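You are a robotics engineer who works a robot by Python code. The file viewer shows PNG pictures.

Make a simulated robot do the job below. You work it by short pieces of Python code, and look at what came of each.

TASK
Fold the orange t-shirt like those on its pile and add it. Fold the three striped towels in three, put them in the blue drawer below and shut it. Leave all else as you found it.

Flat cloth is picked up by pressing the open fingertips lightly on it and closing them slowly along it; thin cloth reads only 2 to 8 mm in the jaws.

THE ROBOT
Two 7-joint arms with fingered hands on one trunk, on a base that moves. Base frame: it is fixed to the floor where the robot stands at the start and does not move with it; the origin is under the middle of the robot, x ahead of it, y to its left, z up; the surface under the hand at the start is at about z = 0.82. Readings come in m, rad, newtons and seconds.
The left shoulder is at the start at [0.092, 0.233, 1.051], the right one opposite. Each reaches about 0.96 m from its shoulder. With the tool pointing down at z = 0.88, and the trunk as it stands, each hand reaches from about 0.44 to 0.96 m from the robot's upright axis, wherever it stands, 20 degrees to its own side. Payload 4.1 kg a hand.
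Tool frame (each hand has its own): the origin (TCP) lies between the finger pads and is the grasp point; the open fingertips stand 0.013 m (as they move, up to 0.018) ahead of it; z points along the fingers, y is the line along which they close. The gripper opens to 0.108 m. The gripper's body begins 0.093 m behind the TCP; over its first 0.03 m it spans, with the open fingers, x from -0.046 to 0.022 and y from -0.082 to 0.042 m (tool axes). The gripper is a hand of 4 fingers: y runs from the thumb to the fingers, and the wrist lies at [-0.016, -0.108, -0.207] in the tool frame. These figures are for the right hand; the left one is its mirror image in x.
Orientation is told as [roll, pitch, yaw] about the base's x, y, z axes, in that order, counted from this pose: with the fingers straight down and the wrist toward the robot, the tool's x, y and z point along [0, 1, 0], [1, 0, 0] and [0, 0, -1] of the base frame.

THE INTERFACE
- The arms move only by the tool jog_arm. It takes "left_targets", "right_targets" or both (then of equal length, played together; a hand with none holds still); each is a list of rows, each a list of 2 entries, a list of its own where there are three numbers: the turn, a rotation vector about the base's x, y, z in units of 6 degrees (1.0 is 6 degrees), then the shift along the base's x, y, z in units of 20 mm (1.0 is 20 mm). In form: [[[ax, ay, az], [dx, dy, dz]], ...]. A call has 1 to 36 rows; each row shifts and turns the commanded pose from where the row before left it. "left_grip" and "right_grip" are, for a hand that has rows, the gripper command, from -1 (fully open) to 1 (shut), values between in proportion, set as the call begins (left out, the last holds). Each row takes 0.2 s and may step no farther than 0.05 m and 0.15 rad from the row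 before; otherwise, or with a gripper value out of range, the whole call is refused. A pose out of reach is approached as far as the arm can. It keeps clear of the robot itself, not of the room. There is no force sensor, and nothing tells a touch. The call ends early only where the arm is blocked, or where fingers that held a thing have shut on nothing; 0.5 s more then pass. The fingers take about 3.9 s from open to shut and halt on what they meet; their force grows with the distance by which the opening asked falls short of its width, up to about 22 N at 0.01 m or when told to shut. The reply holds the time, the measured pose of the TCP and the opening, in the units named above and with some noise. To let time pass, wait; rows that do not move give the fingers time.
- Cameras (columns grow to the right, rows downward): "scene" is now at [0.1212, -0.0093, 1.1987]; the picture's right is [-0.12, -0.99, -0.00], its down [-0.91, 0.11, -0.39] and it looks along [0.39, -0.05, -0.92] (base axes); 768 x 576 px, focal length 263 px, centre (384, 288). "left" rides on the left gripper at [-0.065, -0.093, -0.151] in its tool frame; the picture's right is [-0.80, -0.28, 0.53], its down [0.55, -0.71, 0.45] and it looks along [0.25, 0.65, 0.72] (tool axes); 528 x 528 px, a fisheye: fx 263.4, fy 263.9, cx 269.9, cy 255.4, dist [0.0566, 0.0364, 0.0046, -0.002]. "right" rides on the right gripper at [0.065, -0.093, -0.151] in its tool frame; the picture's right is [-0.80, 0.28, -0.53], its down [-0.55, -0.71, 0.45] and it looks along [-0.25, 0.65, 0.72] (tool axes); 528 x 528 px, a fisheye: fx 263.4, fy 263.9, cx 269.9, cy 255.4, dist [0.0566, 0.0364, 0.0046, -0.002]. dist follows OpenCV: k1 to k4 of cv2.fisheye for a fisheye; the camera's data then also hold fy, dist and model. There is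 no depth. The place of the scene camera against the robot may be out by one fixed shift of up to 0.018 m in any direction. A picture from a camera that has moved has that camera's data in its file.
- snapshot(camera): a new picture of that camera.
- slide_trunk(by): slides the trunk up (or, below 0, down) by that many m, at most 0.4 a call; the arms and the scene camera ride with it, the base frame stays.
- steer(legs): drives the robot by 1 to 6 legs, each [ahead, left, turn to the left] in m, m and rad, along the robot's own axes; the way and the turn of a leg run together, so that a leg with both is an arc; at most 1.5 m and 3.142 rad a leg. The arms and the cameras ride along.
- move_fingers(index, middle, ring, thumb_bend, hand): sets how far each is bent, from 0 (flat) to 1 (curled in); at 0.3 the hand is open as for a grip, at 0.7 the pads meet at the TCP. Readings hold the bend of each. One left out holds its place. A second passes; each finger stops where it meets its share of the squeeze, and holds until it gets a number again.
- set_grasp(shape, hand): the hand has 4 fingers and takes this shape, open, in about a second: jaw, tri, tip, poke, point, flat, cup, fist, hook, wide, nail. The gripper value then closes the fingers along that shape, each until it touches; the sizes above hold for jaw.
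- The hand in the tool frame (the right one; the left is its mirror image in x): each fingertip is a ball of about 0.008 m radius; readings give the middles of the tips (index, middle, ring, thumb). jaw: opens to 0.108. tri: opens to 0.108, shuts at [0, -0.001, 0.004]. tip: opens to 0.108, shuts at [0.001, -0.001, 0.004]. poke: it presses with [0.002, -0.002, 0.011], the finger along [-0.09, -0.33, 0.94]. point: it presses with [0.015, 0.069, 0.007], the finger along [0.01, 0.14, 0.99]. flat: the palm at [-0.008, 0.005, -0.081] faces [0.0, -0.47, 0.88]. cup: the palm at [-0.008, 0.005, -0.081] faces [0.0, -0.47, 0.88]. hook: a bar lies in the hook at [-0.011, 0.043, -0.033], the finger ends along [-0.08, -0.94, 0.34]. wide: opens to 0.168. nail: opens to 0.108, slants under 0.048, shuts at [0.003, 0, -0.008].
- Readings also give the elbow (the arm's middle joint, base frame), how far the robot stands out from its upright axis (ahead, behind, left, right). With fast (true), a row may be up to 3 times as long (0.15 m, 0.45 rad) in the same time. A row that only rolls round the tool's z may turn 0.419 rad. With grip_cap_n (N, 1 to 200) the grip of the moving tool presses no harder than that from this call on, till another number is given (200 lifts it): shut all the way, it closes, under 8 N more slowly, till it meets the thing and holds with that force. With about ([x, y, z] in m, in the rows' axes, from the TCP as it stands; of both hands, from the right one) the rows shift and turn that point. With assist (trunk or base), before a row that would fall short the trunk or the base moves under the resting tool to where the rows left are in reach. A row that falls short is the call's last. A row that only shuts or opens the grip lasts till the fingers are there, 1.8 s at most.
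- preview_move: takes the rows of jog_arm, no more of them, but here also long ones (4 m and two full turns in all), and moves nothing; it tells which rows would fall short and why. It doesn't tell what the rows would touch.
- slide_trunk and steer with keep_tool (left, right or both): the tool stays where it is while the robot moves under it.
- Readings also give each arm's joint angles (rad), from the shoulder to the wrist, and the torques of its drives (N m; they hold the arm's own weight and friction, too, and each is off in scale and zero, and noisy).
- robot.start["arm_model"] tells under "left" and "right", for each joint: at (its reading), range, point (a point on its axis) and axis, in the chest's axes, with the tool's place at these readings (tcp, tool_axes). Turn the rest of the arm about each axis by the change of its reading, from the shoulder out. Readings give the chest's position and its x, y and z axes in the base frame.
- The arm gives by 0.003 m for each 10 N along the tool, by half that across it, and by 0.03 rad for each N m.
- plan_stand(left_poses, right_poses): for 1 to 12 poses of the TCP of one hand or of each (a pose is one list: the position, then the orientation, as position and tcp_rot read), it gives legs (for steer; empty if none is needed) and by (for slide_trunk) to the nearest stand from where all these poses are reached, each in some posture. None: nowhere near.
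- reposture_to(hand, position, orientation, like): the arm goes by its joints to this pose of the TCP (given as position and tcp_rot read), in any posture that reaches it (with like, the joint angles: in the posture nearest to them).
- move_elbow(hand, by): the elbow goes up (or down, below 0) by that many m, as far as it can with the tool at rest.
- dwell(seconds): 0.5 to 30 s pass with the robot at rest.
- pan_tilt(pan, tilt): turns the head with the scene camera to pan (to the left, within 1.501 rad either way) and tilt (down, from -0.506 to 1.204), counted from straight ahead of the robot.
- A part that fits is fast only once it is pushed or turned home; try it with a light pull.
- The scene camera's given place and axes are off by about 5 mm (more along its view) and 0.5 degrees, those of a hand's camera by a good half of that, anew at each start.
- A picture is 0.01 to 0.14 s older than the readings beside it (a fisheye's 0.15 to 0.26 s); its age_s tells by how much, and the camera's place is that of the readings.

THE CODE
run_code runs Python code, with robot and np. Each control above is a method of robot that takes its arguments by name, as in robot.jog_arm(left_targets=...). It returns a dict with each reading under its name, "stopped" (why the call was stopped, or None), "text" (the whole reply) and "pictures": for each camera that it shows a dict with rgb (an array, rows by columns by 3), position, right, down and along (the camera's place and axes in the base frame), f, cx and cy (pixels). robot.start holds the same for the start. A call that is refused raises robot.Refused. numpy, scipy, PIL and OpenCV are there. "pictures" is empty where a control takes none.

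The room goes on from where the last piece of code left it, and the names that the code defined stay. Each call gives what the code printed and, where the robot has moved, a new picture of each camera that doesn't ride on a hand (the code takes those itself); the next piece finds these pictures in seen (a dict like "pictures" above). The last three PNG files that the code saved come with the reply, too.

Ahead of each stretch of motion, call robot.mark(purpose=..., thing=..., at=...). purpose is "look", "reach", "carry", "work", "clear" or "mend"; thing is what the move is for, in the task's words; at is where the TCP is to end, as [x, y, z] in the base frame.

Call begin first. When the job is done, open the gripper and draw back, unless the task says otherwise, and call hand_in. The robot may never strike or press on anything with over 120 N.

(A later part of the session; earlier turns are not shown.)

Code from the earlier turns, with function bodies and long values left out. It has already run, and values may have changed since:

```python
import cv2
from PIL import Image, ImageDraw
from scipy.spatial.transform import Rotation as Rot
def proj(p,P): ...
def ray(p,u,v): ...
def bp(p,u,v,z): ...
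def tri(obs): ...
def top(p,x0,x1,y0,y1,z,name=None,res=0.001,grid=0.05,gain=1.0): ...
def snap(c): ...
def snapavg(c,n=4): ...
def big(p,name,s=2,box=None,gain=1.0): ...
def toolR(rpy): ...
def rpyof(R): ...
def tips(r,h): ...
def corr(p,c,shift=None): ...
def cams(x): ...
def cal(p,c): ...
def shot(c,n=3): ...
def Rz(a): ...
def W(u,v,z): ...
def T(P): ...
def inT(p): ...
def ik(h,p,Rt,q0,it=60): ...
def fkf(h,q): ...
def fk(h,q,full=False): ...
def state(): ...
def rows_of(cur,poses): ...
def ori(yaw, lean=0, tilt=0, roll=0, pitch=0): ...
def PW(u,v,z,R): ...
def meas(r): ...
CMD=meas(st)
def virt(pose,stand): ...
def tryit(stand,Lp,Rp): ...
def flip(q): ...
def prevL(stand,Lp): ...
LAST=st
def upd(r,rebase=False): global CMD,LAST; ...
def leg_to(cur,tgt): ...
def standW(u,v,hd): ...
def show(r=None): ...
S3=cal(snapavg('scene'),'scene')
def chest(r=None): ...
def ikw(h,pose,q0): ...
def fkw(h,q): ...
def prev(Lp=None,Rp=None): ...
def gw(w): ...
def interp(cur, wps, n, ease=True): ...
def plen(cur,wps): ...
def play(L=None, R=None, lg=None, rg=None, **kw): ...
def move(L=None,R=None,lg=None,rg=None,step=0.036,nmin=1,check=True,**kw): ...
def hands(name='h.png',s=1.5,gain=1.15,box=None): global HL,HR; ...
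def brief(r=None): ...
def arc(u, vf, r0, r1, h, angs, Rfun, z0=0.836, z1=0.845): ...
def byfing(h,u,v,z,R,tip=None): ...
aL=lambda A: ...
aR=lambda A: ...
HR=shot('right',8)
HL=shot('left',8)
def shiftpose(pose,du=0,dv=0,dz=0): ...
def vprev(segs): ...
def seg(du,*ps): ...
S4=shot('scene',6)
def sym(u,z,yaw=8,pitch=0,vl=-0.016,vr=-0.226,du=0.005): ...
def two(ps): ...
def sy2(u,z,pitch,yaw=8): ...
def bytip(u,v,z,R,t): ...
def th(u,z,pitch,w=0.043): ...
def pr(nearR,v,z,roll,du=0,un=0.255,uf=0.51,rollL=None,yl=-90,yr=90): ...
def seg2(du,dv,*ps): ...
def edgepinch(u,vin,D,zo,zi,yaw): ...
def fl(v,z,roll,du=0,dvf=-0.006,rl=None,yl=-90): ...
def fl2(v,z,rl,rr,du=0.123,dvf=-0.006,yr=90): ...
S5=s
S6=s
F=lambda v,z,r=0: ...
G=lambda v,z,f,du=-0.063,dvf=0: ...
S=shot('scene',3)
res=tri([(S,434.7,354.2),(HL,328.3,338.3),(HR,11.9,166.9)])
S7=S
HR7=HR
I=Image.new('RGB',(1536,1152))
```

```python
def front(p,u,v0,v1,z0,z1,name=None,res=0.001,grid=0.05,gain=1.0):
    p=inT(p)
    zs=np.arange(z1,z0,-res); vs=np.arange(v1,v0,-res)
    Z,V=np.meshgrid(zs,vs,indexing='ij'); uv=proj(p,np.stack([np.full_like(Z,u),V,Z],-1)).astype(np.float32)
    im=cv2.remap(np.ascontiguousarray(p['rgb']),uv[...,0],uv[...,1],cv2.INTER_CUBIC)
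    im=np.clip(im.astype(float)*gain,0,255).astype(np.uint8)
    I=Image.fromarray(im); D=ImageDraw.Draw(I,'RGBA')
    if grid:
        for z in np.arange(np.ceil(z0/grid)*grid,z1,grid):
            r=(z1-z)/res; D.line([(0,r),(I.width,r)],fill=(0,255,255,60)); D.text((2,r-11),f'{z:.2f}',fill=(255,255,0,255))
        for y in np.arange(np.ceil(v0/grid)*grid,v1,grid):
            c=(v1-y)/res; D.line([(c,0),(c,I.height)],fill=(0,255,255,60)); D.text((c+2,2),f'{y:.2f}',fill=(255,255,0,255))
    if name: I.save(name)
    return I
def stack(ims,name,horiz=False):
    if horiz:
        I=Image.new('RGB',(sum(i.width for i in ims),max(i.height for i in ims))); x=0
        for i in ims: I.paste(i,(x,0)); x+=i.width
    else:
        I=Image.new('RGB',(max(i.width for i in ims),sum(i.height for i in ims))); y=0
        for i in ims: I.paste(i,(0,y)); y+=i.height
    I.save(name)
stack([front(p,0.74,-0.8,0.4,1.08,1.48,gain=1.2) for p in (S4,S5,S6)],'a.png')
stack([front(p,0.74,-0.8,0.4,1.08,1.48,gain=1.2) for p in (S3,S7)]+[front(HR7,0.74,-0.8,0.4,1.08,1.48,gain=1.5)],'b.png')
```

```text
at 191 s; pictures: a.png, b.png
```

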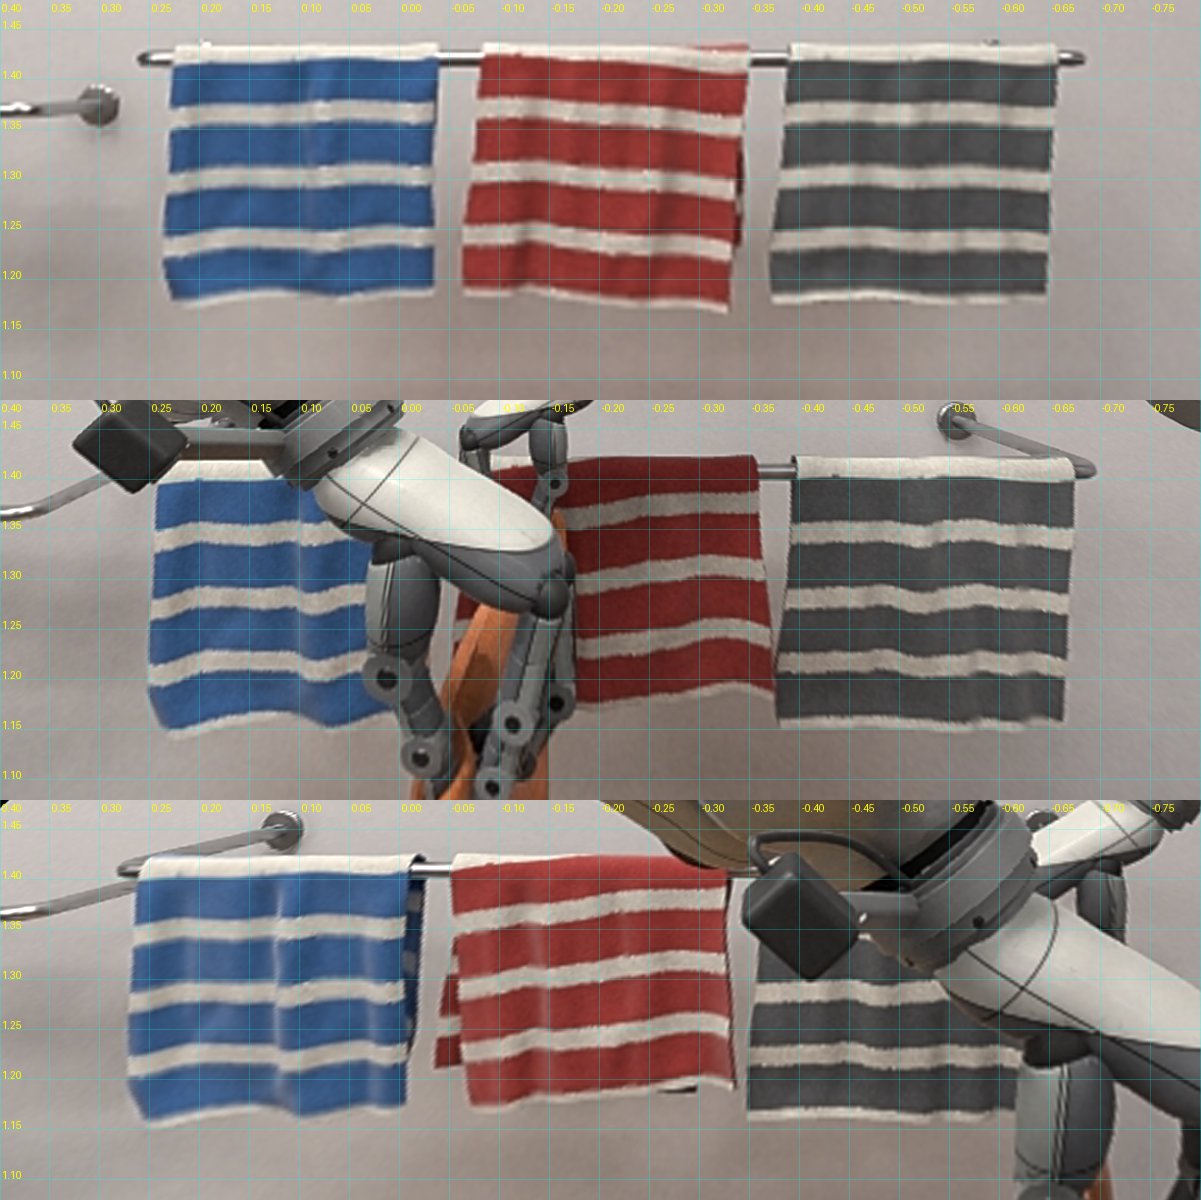

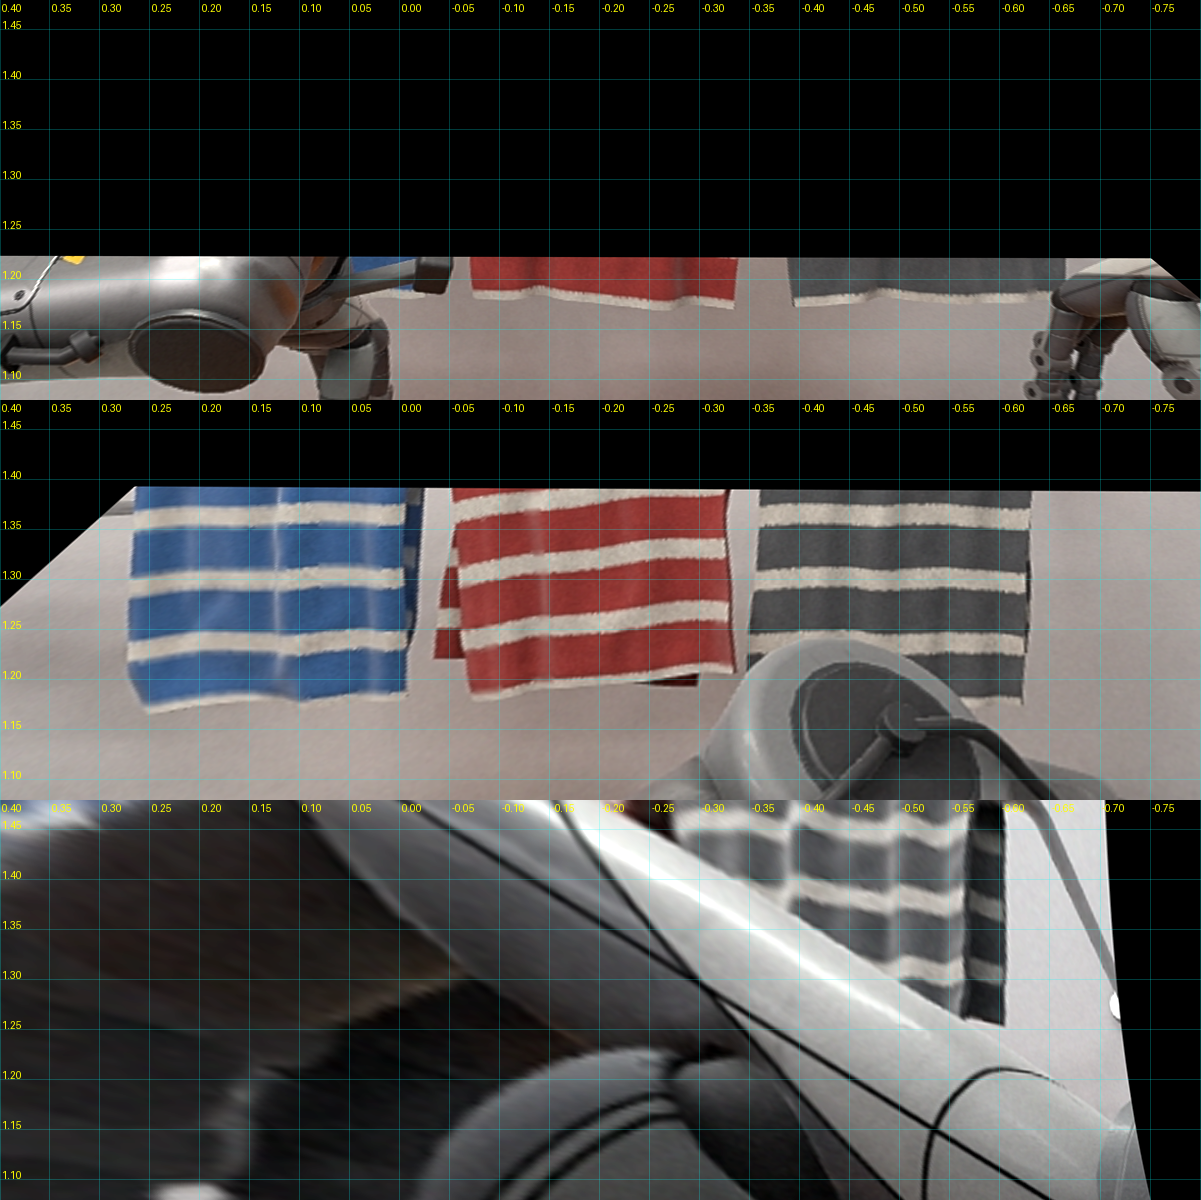

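```python
def triF(obs,u=0.74):
    # obs: (pic, v, z) on the plane u
    o=[]
    for p,v,z in obs:
        q=proj(p,W(u,v,z)); o.append((p,q[0],q[1]))
    X,res=tri(o); return np.round(T(X),4),res
def F(c,r,v1=0.4,z1=1.48,res=0.001): return (v1-c*res, z1-(r%400)*res)
pts={'grey BL':[(S4,772,304),(S5,779,725),(S6,747,1118),(S3,793,307)],
'grey BR':[(S4,1046,301),(S5,1063,724),(S7,1023,707)],
'grey TL':[(S4,791,44),(S5,797,457)],
'grey TR':[(S4,1055,44),(S5,1073,459)],
'blue BL':[(S4,172,304),(S5,164,735),(S6,145,1124),(S7,148,714)],
'blue BR':[(S4,433,296),(S6,405,1110),(S7,405,696)],
'blue TR':[(S4,438,44),(S6,412,856)],
'red BR':[(S5,774,699),(S6,735,1090),(S7,735,674)],
'red BL':[(S6,471,1110),(S7,471,697)],
'red back BL':[(S6,434,1068),(S7,434,659)],
'red back BR':[(S6,696,1091),(S7,697,686)],
'rail R':[(S4,1085,59),(S5,1096,470)],
'rail L':[(S4,138,59),(S6,118,870)]}
for k,v in pts.items():
    print(k,*triF([(p,*F(c,r)) for p,c,r in v]))
for u in (0.68,0.70,0.72,0.74):
    for nm,(c,r) in {'back BR':(1005,1025),'front edge':(964,1000)}.items():
        q=proj(HR7,W(0.74,*F(c,r))); d=T(ray(HR7,*q)); o=T(HR7['position']); print(u,nm,np.round(o+d*(u-o[0])/d[0],3))
```

```text
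grey BL [ 0.6856 -0.3615  1.1898] [[0.7, -0.5], [0.9, 1.4], [0.6, 0.6], [-4.0, -2.4]]
grey BR [ 0.6884 -0.6195  1.1903] [[-0.2, -0.1], [-0.7, 0.9], [0.7, -1.1]]
grey TL [ 0.7    -0.3805  1.4349] [[-0.0, -0.0], [0.1, -0.1]]
grey TR [ 0.6913 -0.6309  1.4352] [[0.2, -0.2], [-0.5, 0.2]]
blue BL [0.6944 0.2103 1.1815] [[0.9, 1.1], [-0.8, -0.9], [0.1, -0.0], [-1.6, -0.8]]
blue BR [ 0.692  -0.0365  1.1957] [[-0.1, -0.4], [0.0, 0.0], [0.3, 0.7]]
blue TR [ 0.6944 -0.0414  1.4346] [[-0.0, 0.0], [-0.1, -0.1]]
red BR [ 0.6789 -0.3506  1.2217] [[-0.2, 0.3], [0.1, -0.1], [-0.0, -0.2]]
red BL [ 0.6902 -0.0996  1.1968] [[0.0, -0.0], [-0.1, -0.0]]
red back BL [ 0.7048 -0.0558  1.2292] [[-0.0, -0.0], [-0.0, -0.0]]
red back BR [ 0.7204 -0.3023  1.1992] [[0.1, -0.0], [-0.2, -0.0]]
rail R [ 0.7076 -0.6674  1.4204] [[-0.1, 0.0], [0.2, -0.1]]
rail L [0.7073 0.2499 1.4193] [[0.2, 0.4], [-0.8, -0.6]]
0.68 back BR [ 0.68  -0.651  1.2  ]
0.68 front edge [ 0.68  -0.616  1.221]
0.7 back BR [ 0.7   -0.636  1.219]
0.7 front edge [ 0.7   -0.599  1.241]
0.72 back BR [ 0.72  -0.62   1.237]
0.72 front edge [ 0.72  -0.581  1.26 ]
0.74 back BR [ 0.74  -0.605  1.255]
0.74 front edge [ 0.74  -0.564  1.28 ]
at 191 s; pictures: none, as the robot has not moved
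```

```python
def sols(h,pose,n=60,seed=0):
    rng=np.random.default_rng(seed); lim=np.array(robot.start['arm_model'][h]['range']); out=[]
    for i in range(n):
        q0=rng.uniform(lim[:,0],lim[:,1]); s=ikw(h,pose,q0)
        q=s[0] if isinstance(s,tuple) else s
        p,R,pts=fkw(h,q)
        if np.linalg.norm(p-pose[0])<0.003 and np.linalg.norm(Rot.from_matrix(R@pose[1].T).as_rotvec())<0.02:
            m=np.min(np.minimum(q-lim[:,0],lim[:,1]-q)); out.append((m,q,T(pts[3])))
    out.sort(key=lambda t:-t[0]); return out
for nm,(u,z,yaw,p) in {'B grasp':(0.688,1.21,180,-150),'B pull':(0.35,1.38,180,-90),'B lay':(0.3,0.86,180,-45),'B far':(0.5,1.0,180,-30)}.items():
    for h,v in (('left',-0.44),('right',-0.64)):
        s=sols(h,PW(u,v,z,ori(yaw,pitch=p)),25)
        print(nm,h,len(s))
        for m,q,e in s[:4]: print('    ',round(m,2),np.round(q,2),np.round(e,2))
```

```text
B grasp left 11
     0.75 [ 1.23  0.43 -1.25  0.79 -1.   -0.84 -0.8 ] [ 0.22 -0.26  1.12]
     0.66 [ 1.01  0.26 -0.43  1.18  2.11  0.57  1.48] [ 0.2  -0.29  1.04]
     0.55 [ 1.    0.15 -0.24  0.76 -1.95 -0.43 -0.86] [ 0.19 -0.32  1.03]
     0.48 [ 0.99  0.08 -0.04  0.79 -2.23 -0.34 -0.77] [ 0.19 -0.34  1.02]
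B grasp right 11
     0.73 [ 1.25  0.4  -1.26  0.77 -0.99 -0.85 -0.81] [ 0.23 -0.82  1.12]
     0.64 [ 1.03  0.24 -0.44  1.16  2.09  0.58  1.49] [ 0.2  -0.8   1.05]
     0.53 [ 1.02  0.13 -0.24  0.74 -1.95 -0.45 -0.87] [ 0.19 -0.76  1.04]
     0.44 [ 1.    0.04  0.02  0.77 -2.31 -0.33 -0.76] [ 0.18 -0.74  1.03]
B pull left 7
     0.57 [ 2.27  1.1  -1.47  1.95 -1.69  1.39  1.37] [ 0.07 -0.13  1.5 ]
     0.19 [ 1.82  0.96 -0.83  1.95 -1.91  1.82  1.27] [ 0.16 -0.14  1.39]
     0.08 [ 1.73  0.89 -0.69  1.95 -1.99  1.93  1.22] [ 0.18 -0.15  1.37]
     0.05 [ 2.92  0.94 -2.37  2.33  1.42 -0.78 -1.29] [-0.06 -0.21  1.61]
B pull right 7
     0.59 [ 2.29  1.06 -1.49  1.93 -1.68  1.39  1.39] [ 0.08 -0.95  1.51]
     0.12 [ 1.79  0.89 -0.78  1.93 -1.96  1.89  1.26] [ 0.18 -0.94  1.38]
     0.1 [ 1.77  0.87 -0.75  1.93 -1.98  1.91  1.25] [ 0.18 -0.93  1.38]
     0.05 [ 2.92  0.9  -2.35  2.32  1.44 -0.78 -1.27] [-0.06 -0.87  1.61]
B lay left 6
     0.62 [ 1.65  0.72 -1.94  1.86 -1.72  0.91  1.52] [ 0.22 -0.2   1.29]
     0.53 [ 1.1   0.76 -1.23  1.88 -2.    1.48  1.33] [ 0.18 -0.13  1.12]
     0.08 [ 0.68  0.55 -0.93  2.21  0.81 -1.93 -1.74] [ 0.1  -0.16  0.97]
     0.07 [ 0.67  0.51 -0.63  1.92 -2.37  1.94  0.99] [ 0.11 -0.17  0.97]
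B lay right 6
     0.61 [ 1.67  0.68 -1.96  1.85 -1.7   0.9   1.54] [ 0.23 -0.88  1.29]
     0.39 [ 0.99  0.68 -1.07  1.87 -2.09  1.62  1.27] [ 0.17 -0.95  1.07]
     0.07 [ 0.7   0.52 -0.95  2.19  0.81 -1.94 -1.72] [ 0.11 -0.92  0.97]
     0.06 [ 0.69  0.48 -0.65  1.9  -2.38  1.95  1.01] [ 0.11 -0.91  0.97]
B far left 10
     0.61 [ 1.72  0.58 -1.87  0.91 -0.97  1.4   0.53] [ 0.23 -0.26  1.3 ]
     0.4 [ 1.84  0.54 -2.17  0.95 -0.7   1.28  0.45] [ 0.23 -0.28  1.34]
     0.36 [ 1.5   0.57 -1.31  0.88 -1.46  1.64  0.61] [ 0.24 -0.24  1.24]
     0.3 [ 1.45  0.55 -1.17  0.87 -1.58  1.71  0.61] [ 0.24 -0.24  1.22]
B far right 7
     0.6 [ 1.72  0.55 -1.87  0.89 -0.97  1.41  0.54] [ 0.24 -0.83  1.3 ]
     0.39 [ 1.84  0.51 -2.18  0.93 -0.68  1.28  0.46] [ 0.23 -0.81  1.34]
     0.34 [ 1.5   0.53 -1.28  0.86 -1.49  1.66  0.62] [ 0.24 -0.84  1.23]
     0.08 [ 1.31  0.41 -0.7   0.87 -2.03  1.93  0.57] [ 0.24 -0.83  1.16]
at 191 s; pictures: none, as the robot has not moved
```

```python
def B(u,vc,z,p,sp=0.2,yaw=0):
    return (PW(u,vc+sp/2,z,Rz(np.radians(-yaw))@ori(180,pitch=p)),PW(u,vc-sp/2,z,Rz(np.radians(yaw))@ori(180,pitch=p)))
vc=-0.49
Lw=[PW(0.2,-0.66,0.96,ori(-90,roll=40)),PW(0.33,-0.42,1.02,ori(-140,pitch=-25))]
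Rw=[PW(0.43,-0.74,0.95,ori(110,roll=45)),PW(0.43,-0.68,1.02,ori(150,roll=15,pitch=-30))]
for e in (40,50,60):
    seq=[B(0.48,vc,1.08,-75),B(0.6,vc,1.12,-110),B(0.66,vc,1.16,-90-e),B(0.688,vc,1.21,-90-e),B(0.6,vc,1.3,-120),B(0.48,vc,1.38,-95),B(0.33,vc,1.38,-75),B(0.45,vc,1.28,-50),B(0.3,vc,1.0,-45),B(0.4,vc,0.98,-45),B(0.25,vc,0.86,-45)]
    L,R=two(seq)
    o=robot.preview_move(left_targets=rows_of(CMD['left'],Lw+L),right_targets=rows_of(CMD['right'],Rw+R))
    print(e,o['text'] if e==40 else prev(Lw+L,Rw+R))
print(o.keys())
```

```text
40 left hand would fall short: row 5 (row 5: the arm would meet the other arm; short by 0.013 m and 0.07 rad; another posture of the arm reaches the last pose; with assist the robot looks for a place from which the rows are in reach)
right hand would fall short: row 5 (row 5: the arm would meet the other arm; short by 0.014 m and 0.07 rad; the last pose is in reach with the trunk moved by -0.05 m; with assist the robot looks for a place from which the rows are in reach)
left fingertips at the last pose, as now bent (base frame): [[0.299, -0.337, 0.841], [0.302, -0.355, 0.841], [0.302, -0.373, 0.844], [0.331, -0.342, 0.874]]
right fingertips at the last pose, as now bent (base frame): [[0.335, -0.55, 0.842], [0.332, -0.533, 0.841], [0.326, -0.515, 0.844], [0.364, -0.536, 0.874]]
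50 left hand would fall short: row 5, 6 (row 5: the arm would meet the other arm; short by 0.032 m and 0.227 rad; another posture of the arm reaches the last pose; with assist the robot looks for a place from which the rows are in reach)
right hand would fall short: row 5 (row 5: the arm would meet the other arm; short by 0.044 m and 0.314 rad; the last pose is in reach with the trunk moved by -0.05 m; with assist the robot looks for a place from which the rows are in reach)
60 left hand would fall short: row 5, 6, 7 (row 5: joint 5 at its end (1 is at the shoulder); short by 0.062 m and 0.611 rad; another posture of the arm reaches the last pose; with assist the robot looks for a place from which the rows are in reach)
right hand would fall short: row 5 (row 5: the arm would meet the other arm; short by 0.049 m and 0.471 rad; the last pose is in reach with the trunk moved by -0.05 m; with assist the robot looks for a place from which the rows are in reach)
dict_keys(['stopped', 'text', 'left hand would fall short', 'right hand would fall short', 'left fingertips at the last pose, as now bent (base frame)', 'right fingertips at the last pose, as now bent (base frame)', 'pictures'])
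at 191 s; pictures: scene
```

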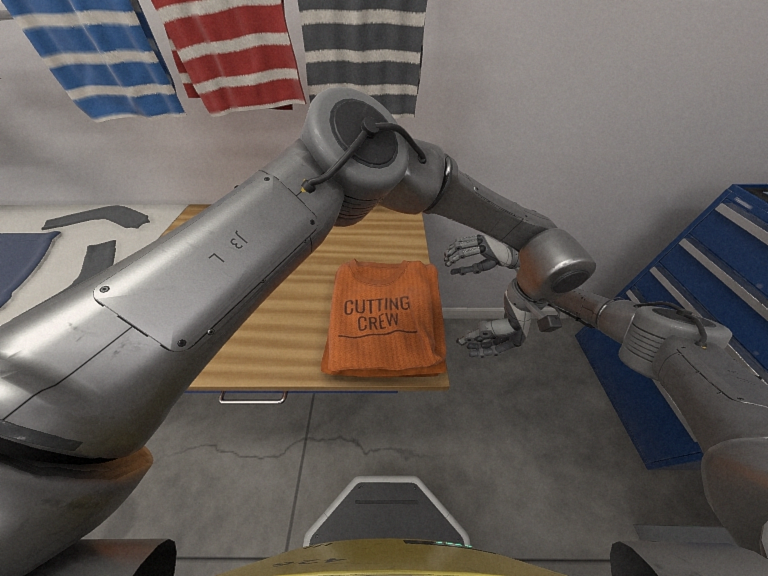

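```python
def B(u,vc,z,p,sp=0.2,lean=0):
    return (PW(u,vc+sp/2,z,ori(180,lean=-lean,pitch=p)),PW(u,vc-sp/2,z,ori(180,lean=lean,pitch=p)))
a=B(0.6,0,1.2,-135,lean=15); print('tool z left',T(a[0][1][:,2]),'right',T(a[1][1][:,2]))
def short(o): return ' | '.join(l[:150] for l in o.split('\n'))
vc=-0.543
for dz in (0,0.07):
  for du in (0,0.07):
    for e in (45,55):
      for ln in (12,22):
        s=1 if T(a[0][1][:,2])[1]<0 else -1
        seq=[B(0.48,vc,1.08,-75,lean=s*ln),B(0.6,vc,1.12,-110,lean=s*ln),B(0.66,vc,1.16,-90-e,lean=s*ln),B(0.688,vc,1.21,-90-e,lean=s*ln),B(0.6,vc,1.3,-120,lean=s*ln),B(0.48,vc,1.38,-95,lean=s*ln),B(0.35,vc,1.38,-75,lean=s*ln),B(0.45,vc,1.28,-50,lean=s*ln),B(0.3,vc,1.0,-45,lean=s*ln),B(0.4,vc,0.98,-45,lean=s*ln),B(0.27,vc,0.86,-45,lean=s*ln)]
        L,R=two(seq); L=[shiftpose(p,-du,0,dz) for p in L]; R=[shiftpose(p,-du,0,dz) for p in R]
        print(dz,du,e,ln,short(prev(Lw+L,Rw+R)))
```

```text
tool z left [0.683  0.2588 0.683 ] right [ 0.683  -0.2588  0.683 ]
0 0 45 12 left hand would fall short: row 5, 6, 7 (row 5: joint 5 at its end (1 is at the shoulder); short by 0.063 m and 0.401 rad; another posture of the arm  | right hand would fall short: row 5, 6, 7 (row 5: joint 5 at its end (1 is at the shoulder); short by 0.062 m and 0.401 rad; another posture of the arm
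0 0 45 22 every row is in reach
0 0 55 12 left hand would fall short: row 5, 6, 7 (row 5: joint 5 at its end (1 is at the shoulder); short by 0.065 m and 0.559 rad; another posture of the arm  | right hand would fall short: row 5, 6, 7 (row 5: joint 5 at its end (1 is at the shoulder); short by 0.066 m and 0.576 rad; another posture of the arm
0 0 55 22 every row is in reach
0 0.07 45 12 left hand would fall short: row 5, 6, 7 (row 5: joint 5 at its end (1 is at the shoulder); short by 0.065 m and 0.419 rad; another posture of the arm  | right hand would fall short: row 5, 6, 7 (row 5: joint 5 at its end (1 is at the shoulder); short by 0.065 m and 0.419 rad; another posture of the arm
0 0.07 45 22 every row is in reach
0 0.07 55 12 left hand would fall short: row 5, 6, 7 (row 5: joint 5 at its end (1 is at the shoulder); short by 0.068 m and 0.593 rad; another posture of the arm  | right hand would fall short: row 5, 6, 7 (row 5: joint 5 at its end (1 is at the shoulder); short by 0.068 m and 0.593 rad; another posture of the arm
0 0.07 55 22 every row is in reach
0.07 0 45 12 left hand would fall short: row 5, 6, 7 (row 5: joint 5 at its end (1 is at the shoulder); short by 0.046 m and 0.279 rad; another posture of the arm  | right hand would fall short: row 5, 6, 7 (row 5: joint 5 at its end (1 is at the shoulder); short by 0.046 m and 0.279 rad; the last pose is in reach 
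0.07 0 45 22 every row is in reach
0.07 0 55 12 left hand would fall short: row 5, 6, 7 (row 5: joint 5 at its end (1 is at the shoulder); short by 0.054 m and 0.471 rad; another posture of the arm  | right hand would fall short: row 5, 6, 7 (row 5: joint 5 at its end (1 is at the shoulder); short by 0.055 m and 0.471 rad; the last pose is in reach 
0.07 0 55 22 every row is in reach
0.07 0.07 45 12 left hand would fall short: row 5, 6, 7 (row 5: joint 5 at its end (1 is at the shoulder); short by 0.046 m and 0.279 rad; another posture of the arm  | right hand would fall short: row 5, 6, 7 (row 5: joint 5 at its end (1 is at the shoulder); short by 0.048 m and 0.297 rad; the last pose is in reach 
0.07 0.07 45 22 every row is in reach
0.07 0.07 55 12 left hand would fall short: row 5, 6, 7 (row 5: joint 5 at its end (1 is at the shoulder); short by 0.054 m and 0.471 rad; another posture of the arm  | right hand would fall short: row 5, 6, 7 (row 5: joint 5 at its end (1 is at the shoulder); short by 0.056 m and 0.471 rad; the last pose is in reach 
0.07 0.07 55 22 every row is in reach
at 191 s; pictures: scene
```

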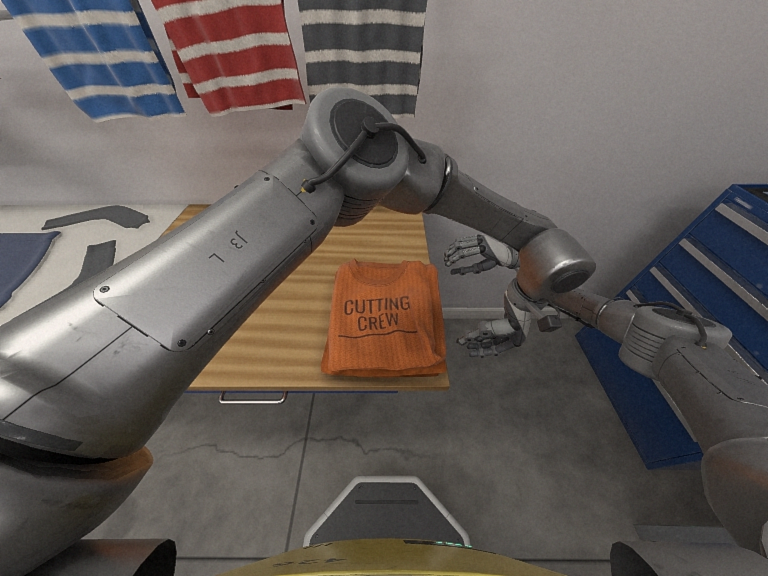

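```python
Rl=ori(-90,roll=42); ft=[0.0,0.022,0.005]
Lp=[bytip(0.189,-0.70,0.922,Rl,ft),bytip(0.189,-0.655,0.925,Rl,ft),bytip(0.189,-0.635,0.912,Rl,ft)]
Lq=[bytip(0.189,-0.636,0.897,Rl,ft),bytip(0.189,-0.640,0.886,Rl,ft),bytip(0.189,-0.646,0.881,Rl,ft),bytip(0.189,-0.653,0.880,Rl,ft),bytip(0.189,-0.657,0.881,Rl,ft),bytip(0.189,-0.659,0.895,Rl,ft),bytip(0.192,-0.657,0.92,Rl,ft),bytip(0.2,-0.645,0.945,Rl,ft)]
Ls=interp(CMD['left'],Lp,5)+Lq
o=prev(Ls); print(o)
if 'every row is in reach' in o:
    robot.mark(purpose='work',thing='orange t-shirt',at=[float(x) for x in Lq[3][0]])
    r=play(Ls)
brief()
S=shot('scene',3); top(inT(S),0.08,0.6,-0.8,-0.3,0.87,'s.png',res=0.0006)
hands(); big(HR,'a.png',3.2,(0,120,320,440),1.9)
```

```text
every row is in reach
left tcp [ 0.2007 -0.6329  0.9631] cmd [ 0.2    -0.632   0.9634] w 0.0269 tipz [0.945  0.9464 0.9482 0.9763] tool [ 0.0221  0.0045  0.0202  0.0043 -0.0232  0.0032] tau [22.48, 14.8, 3.95, -1.48, 0.59, 0.17, -0.25]
right tcp [ 0.4274 -0.7205  0.9145] cmd [ 0.427 -0.72   0.915] w 0.029 tipz [0.9305 0.9322 0.9334 0.8933] tool [ 0.0207  0.0038  0.0224  0.0033 -0.0226  0.0032] tau [24.93, 11.71, 7.59, 2.37, 0.98, 0.92, 0.06]
at 195 s; pictures: scene, s.png, h.png, a.png
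```

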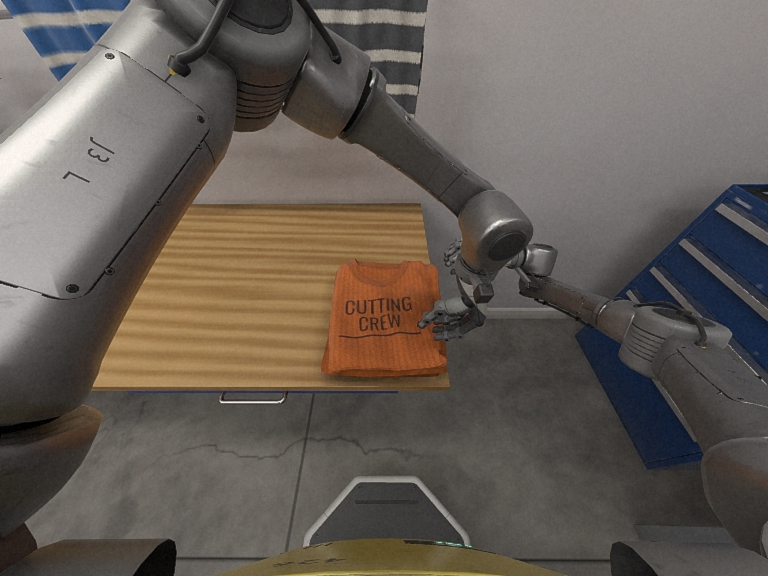

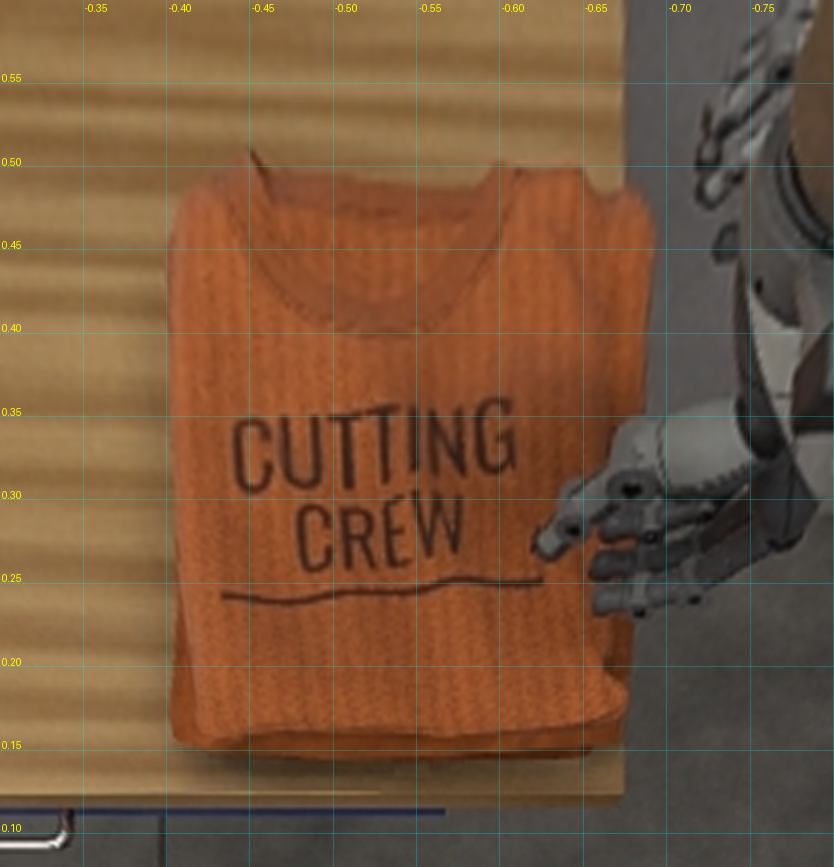

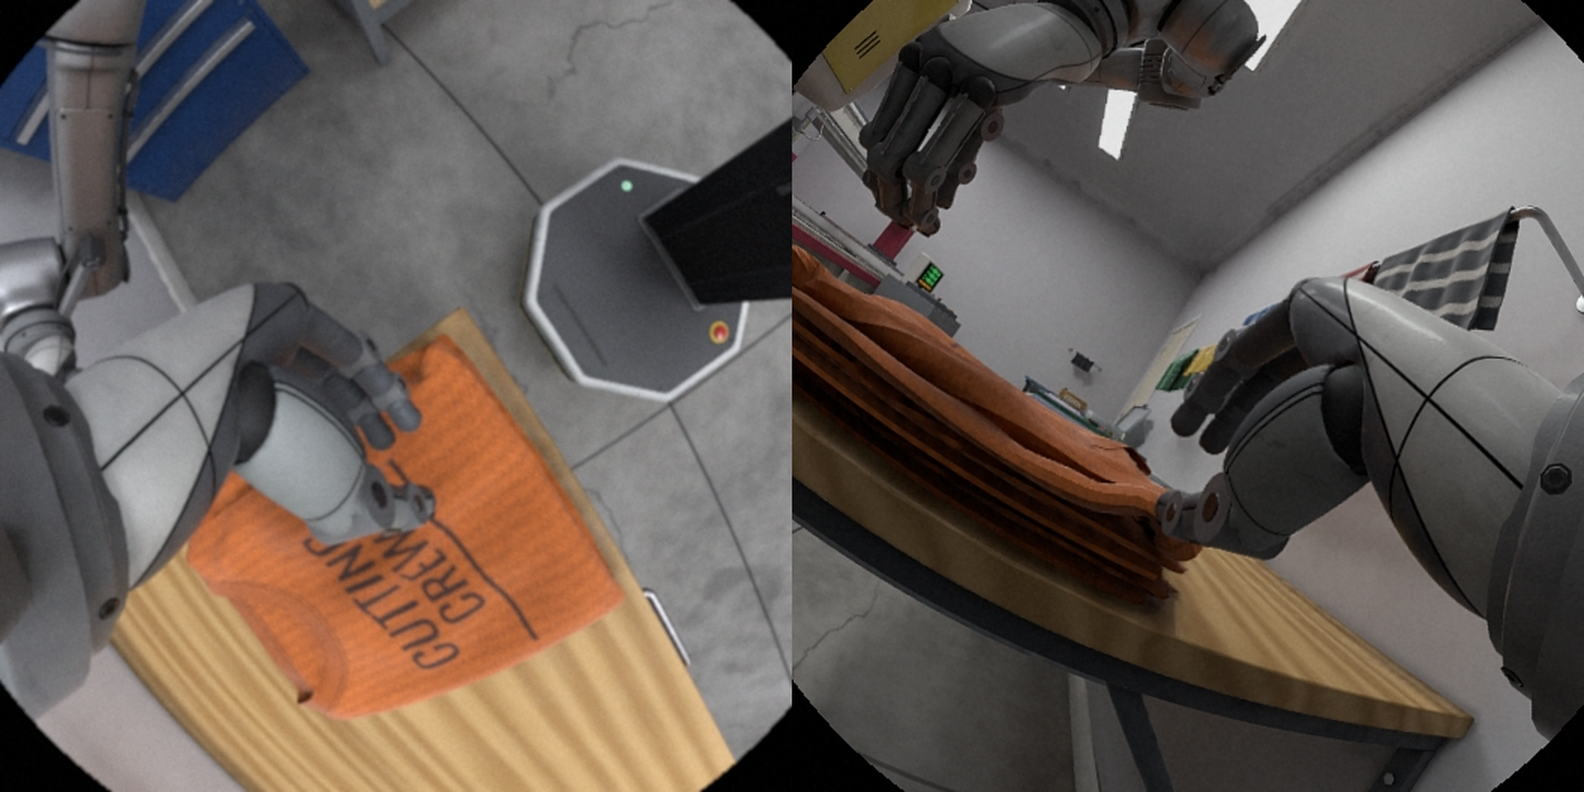

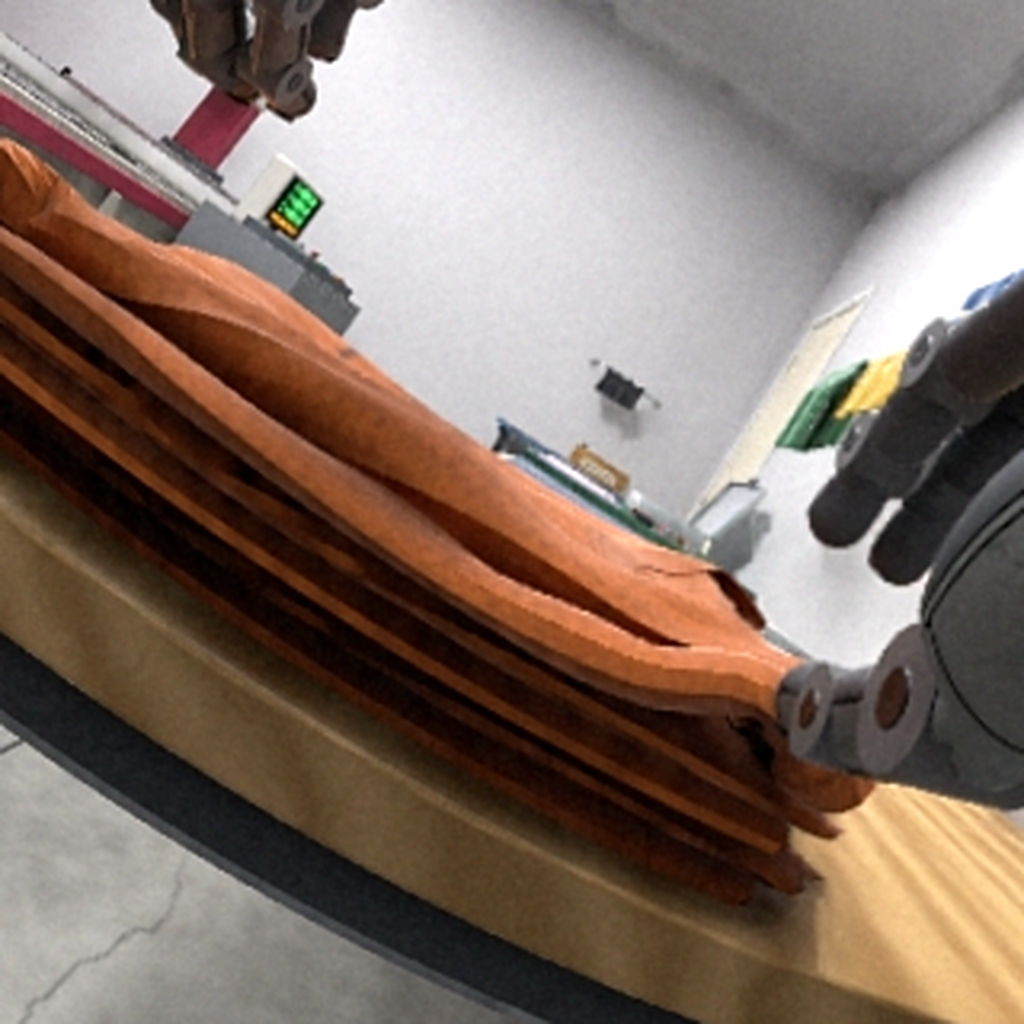

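```python
def BL(u,v,z,p,lean=22): return PW(u,v,z,ori(180,lean=lean,pitch=p))
def BR(u,v,z,p,lean=22): return PW(u,v,z,ori(180,lean=-lean,pitch=p))
def B(u,vc,z,p,sp=0.215,lean=22): return (BL(u,vc+sp/2,z,p,lean),BR(u,vc-sp/2,z,p,lean))
vc=-0.4905
Lw=[PW(0.25,-0.53,1.0,ori(-115,roll=15,pitch=-10)),BL(0.38,-0.40,1.04,-50,24)]
Rw=[PW(0.43,-0.735,0.955,ori(110,roll=50,pitch=-10)),BR(0.46,-0.67,1.03,-55,30)]
L,R=two([B(0.52,vc,1.08,-85,lean=24),B(0.61,vc,1.11,-115,lean=24),B(0.672,vc,1.135,-140,lean=24)])
L2,R2=two([B(0.688,vc,1.215,-140,lean=24),B(0.6,vc,1.3,-120,lean=24),B(0.48,vc,1.38,-95,lean=24),B(0.35,vc,1.38,-75,lean=24)])
n=26
Li=interp(CMD['left'],Lw+L,n); Ri=interp(CMD['right'],Rw+R,n)
print(plen(CMD['left'],Lw+L),plen(CMD['right'],Rw+R))
o=prev(Li+L2,Ri+R2); print(o)
if 'every row is in reach' in o:
    robot.mark(purpose='reach',thing='grey striped towel',at=[float(x) for x in R[-1][0]])
    r=play(Li,Ri,lg=gw(0.052),rg=gw(0.052)); show()
    S=shot('scene',3); hands()
```

```text
1.2118247667730864 1.276753889579801
every row is in reach
Traceback (most recent call last):
  File "code84", line 15, in <module>
    r=play(Li,Ri,lg=gw(0.052),rg=gw(0.052)); show()
  File "code16", line 22, in play
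    r=upd(robot.jog_arm(**kw)); m=meas(r)
          ~~~~~~~~~~~~~^^^^^^
Refused: row 7 steps farther than a row can; nothing moved
at 195 s; pictures: scene
```

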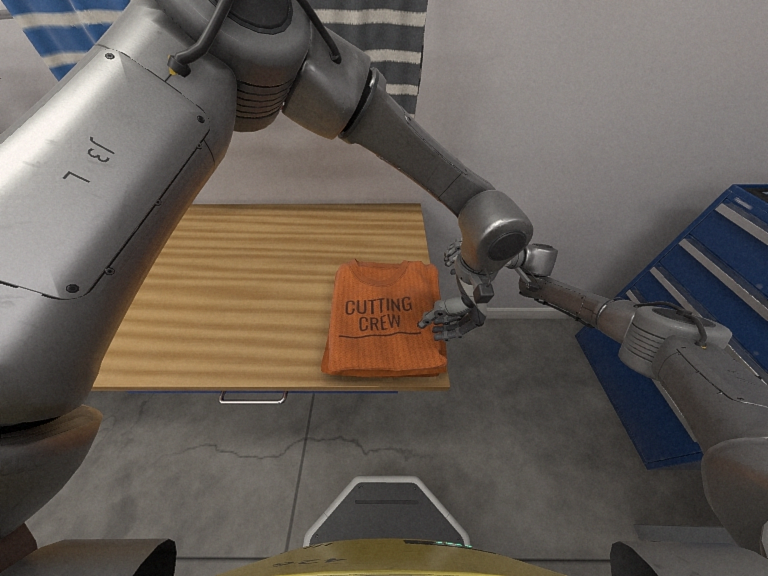

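```python
n=33
Li=interp(CMD['left'],Lw+L,n); Ri=interp(CMD['right'],Rw+R,n)
o=prev(Li,Ri); print(o)
if 'every row is in reach' in o:
    robot.mark(purpose='reach',thing='grey striped towel',at=[float(x) for x in R[-1][0]])
    r=play(Li,Ri,lg=gw(0.052),rg=gw(0.052)); show()
    S=shot('scene',3); hands()
```

```text
every row is in reach
t 202.6 base [-0.23  -0.543] -0.0 chest z 1.2117
left tcp [ 0.6736 -0.3841  1.1336] cmd [ 0.672 -0.383  1.135] rpy [-156.    39.9   -0.1] w 0.0514 bend [0.51, 0.51, 0.51, 0.5]
   tips [[0.7047, -0.3779, 1.1173], [0.6987, -0.3946, 1.1127], [0.693, -0.409, 1.1038], [0.6476, -0.3872, 1.1553]] 
   q [0.876, 0.553, -0.433, 1.148, -2.878, 0.056, 0.218] tau [27.93, 11.48, 4.28, 5.9, 0.55, -1.23, -0.35]
right tcp [ 0.6728 -0.5987  1.1339] cmd [ 0.672 -0.598  1.135] rpy [155.9  40.1  -0.2] w 0.0509 bend [0.51, 0.51, 0.51, 0.51]
   tips [[0.703, -0.605, 1.1178], [0.6976, -0.5882, 1.112], [0.6908, -0.5735, 1.1032], [0.6473, -0.5947, 1.157]] 
   q [0.876, 0.262, -0.244, 1.075, -2.777, 0.101, -0.215] tau [29.41, 6.07, 5.03, 9.35, 0.89, -1.12, -0.04]
at 203 s; pictures: scene, h.png
```

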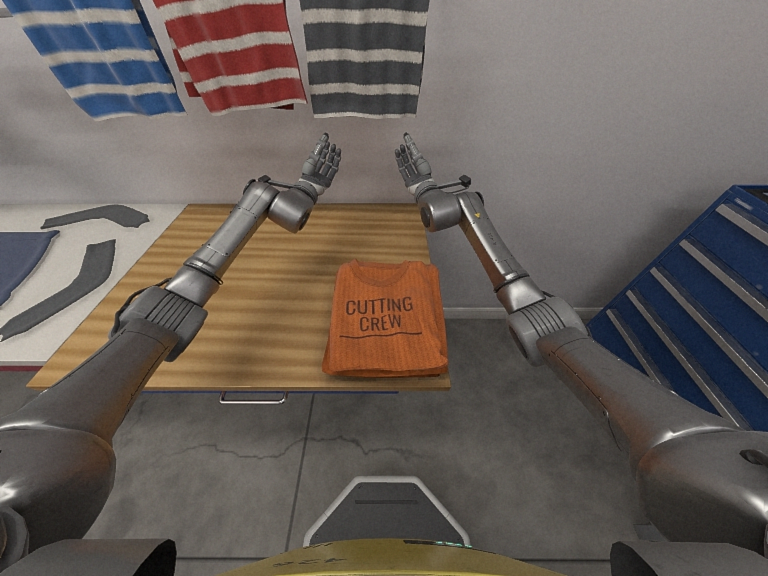

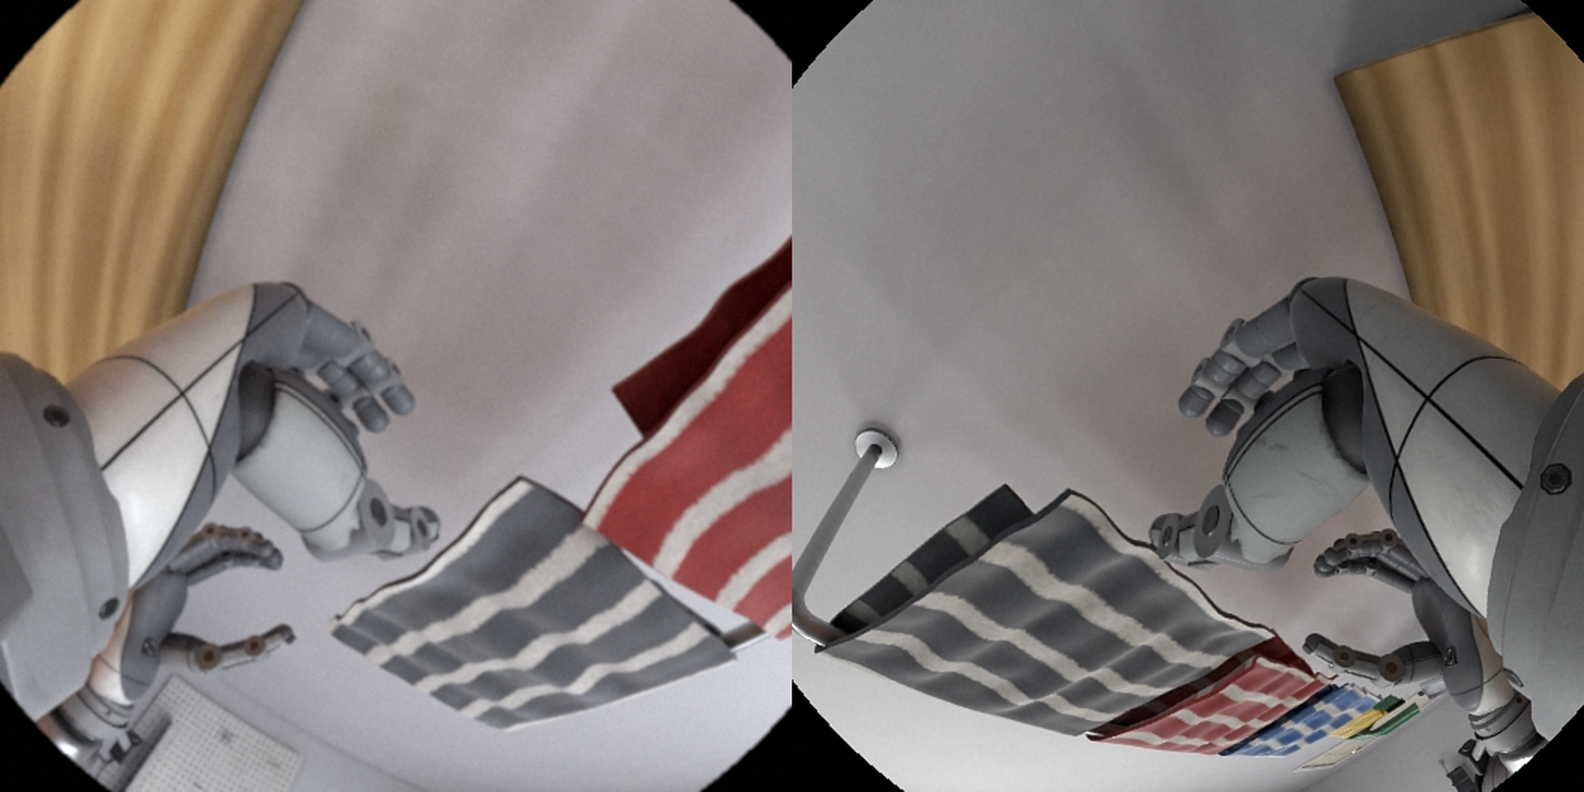

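```python
def tt(obs):
    X,res=tri(obs); return np.round(T(X),4),res
def hp(x,y,s=1.5):
    return (HL,x/s-0.17,y/s-0.17) if x<528*s else (HR,x/s-528-0.17,y/s-0.17)
print('grey BL',tt([hp(521,478),hp(1274,630),(S,313.5,117)]))
print('grey BR',tt([hp(334,619),hp(1069,491),(S,415.5,117.5)]))
print('grey back BR',tt([hp(1005,485),(HR7,*proj(HR7,W(0.74,*F(1005,1025))))]))
print('red BR',tt([hp(583,524),(S,305.5,104)]))
print('red back BR',tt([hp(612,388),(S,292.5,109.5)]))
big(S,'a.png',4,(280,80,450,200),1.2)
L2,R2=two([B(0.680,vc,1.175,-140,lean=24),B(0.688,vc,1.215,-140,lean=24),B(0.65,vc,1.26,-132,lean=24),B(0.6,vc,1.3,-120,lean=24),B(0.48,vc,1.38,-95,lean=24),B(0.35,vc,1.38,-75,lean=24)])
print(prev(L2,R2))
```

```text
grey BL (array([ 0.6914, -0.3599,  1.1869]), [[2.7, -2.2], [-0.7, 1.3], [1.1, 1.1]])
grey BR (array([ 0.6951, -0.6145,  1.1891]), [[-1.6, 1.9], [0.1, -4.3], [-1.2, -1.1]])
grey back BR (array([ 0.7001, -0.6347,  1.2172]), [[-2.0, 0.2], [-0.6, 0.6]])
red BR (array([ 0.6733, -0.3499,  1.2202]), [[3.3, -0.1], [0.9, 0.8]])
red back BR (array([ 0.7173, -0.3025,  1.1975]), [[3.0, -0.5], [0.9, 0.6]])
every row is in reach
at 203 s; pictures: scene, a.png
```

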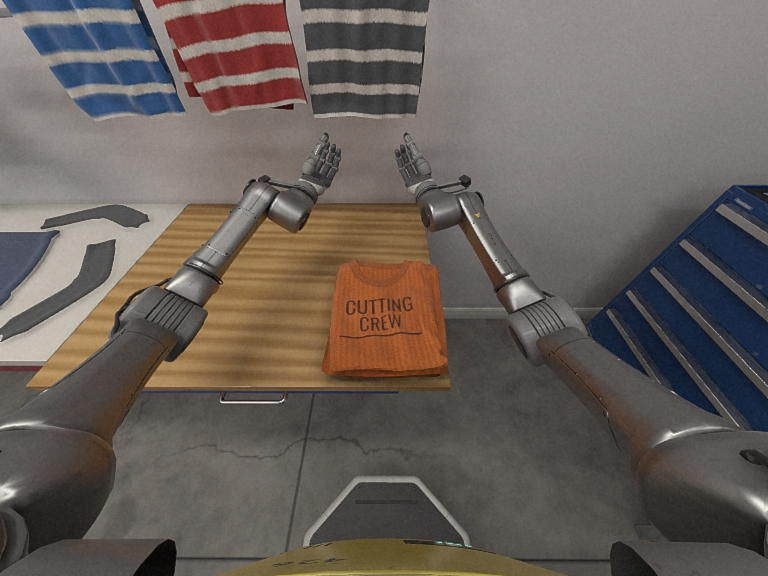

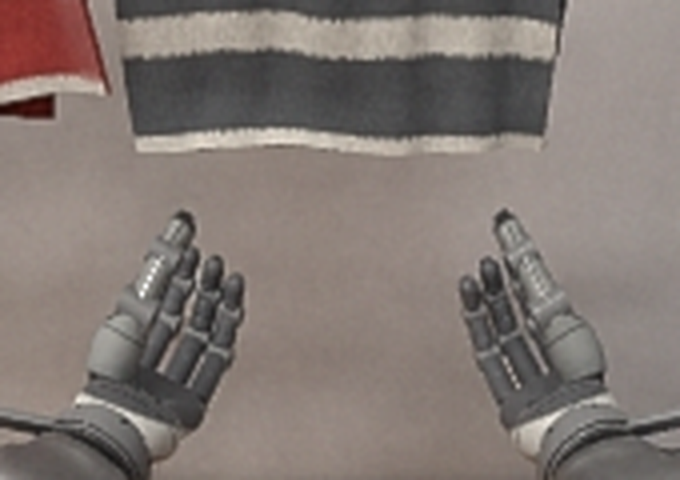

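```python
gl=BL(0.686,-0.380,1.206,-140,24); gr=BR(0.688,-0.596,1.206,-140,24)
robot.mark(purpose='reach',thing='grey striped towel',at=[float(x) for x in gr[0]])
r=move([BL(0.684,-0.381,1.165,-140,24),gl],[BR(0.686,-0.597,1.165,-140,24),gr],step=0.02)
hands('h0.png')
r=play([gl],[gr],lg=1,rg=1); brief()
S=shot('scene',3); hands(); big(S,'a.png',4,(280,60,450,180),1.2)
```

```text
left tcp [ 0.6865 -0.3808  1.2062] cmd [ 0.686 -0.38   1.206] w 0.0 tipz [1.2108 1.2061 1.1975 1.2154] tool [ 0.0021  0.0045  0.0025  0.0052 -0.0101  0.0038] tau [28.38, 12.69, 4.49, 5.23, 0.57, -1.35, -0.42]
right tcp [ 0.6882 -0.5956  1.2059] cmd [ 0.688 -0.596  1.206] w 0.0 tipz [1.2068 1.2045 1.1969 1.2136] tool [ 0.0068  0.0047  0.0029  0.0059 -0.0073  0.004 ] tau [29.84, 6.59, 4.23, 9.35, 1.0, -1.03, 0.05]
at 208 s; pictures: scene, h0.png, h.png, a.png
```

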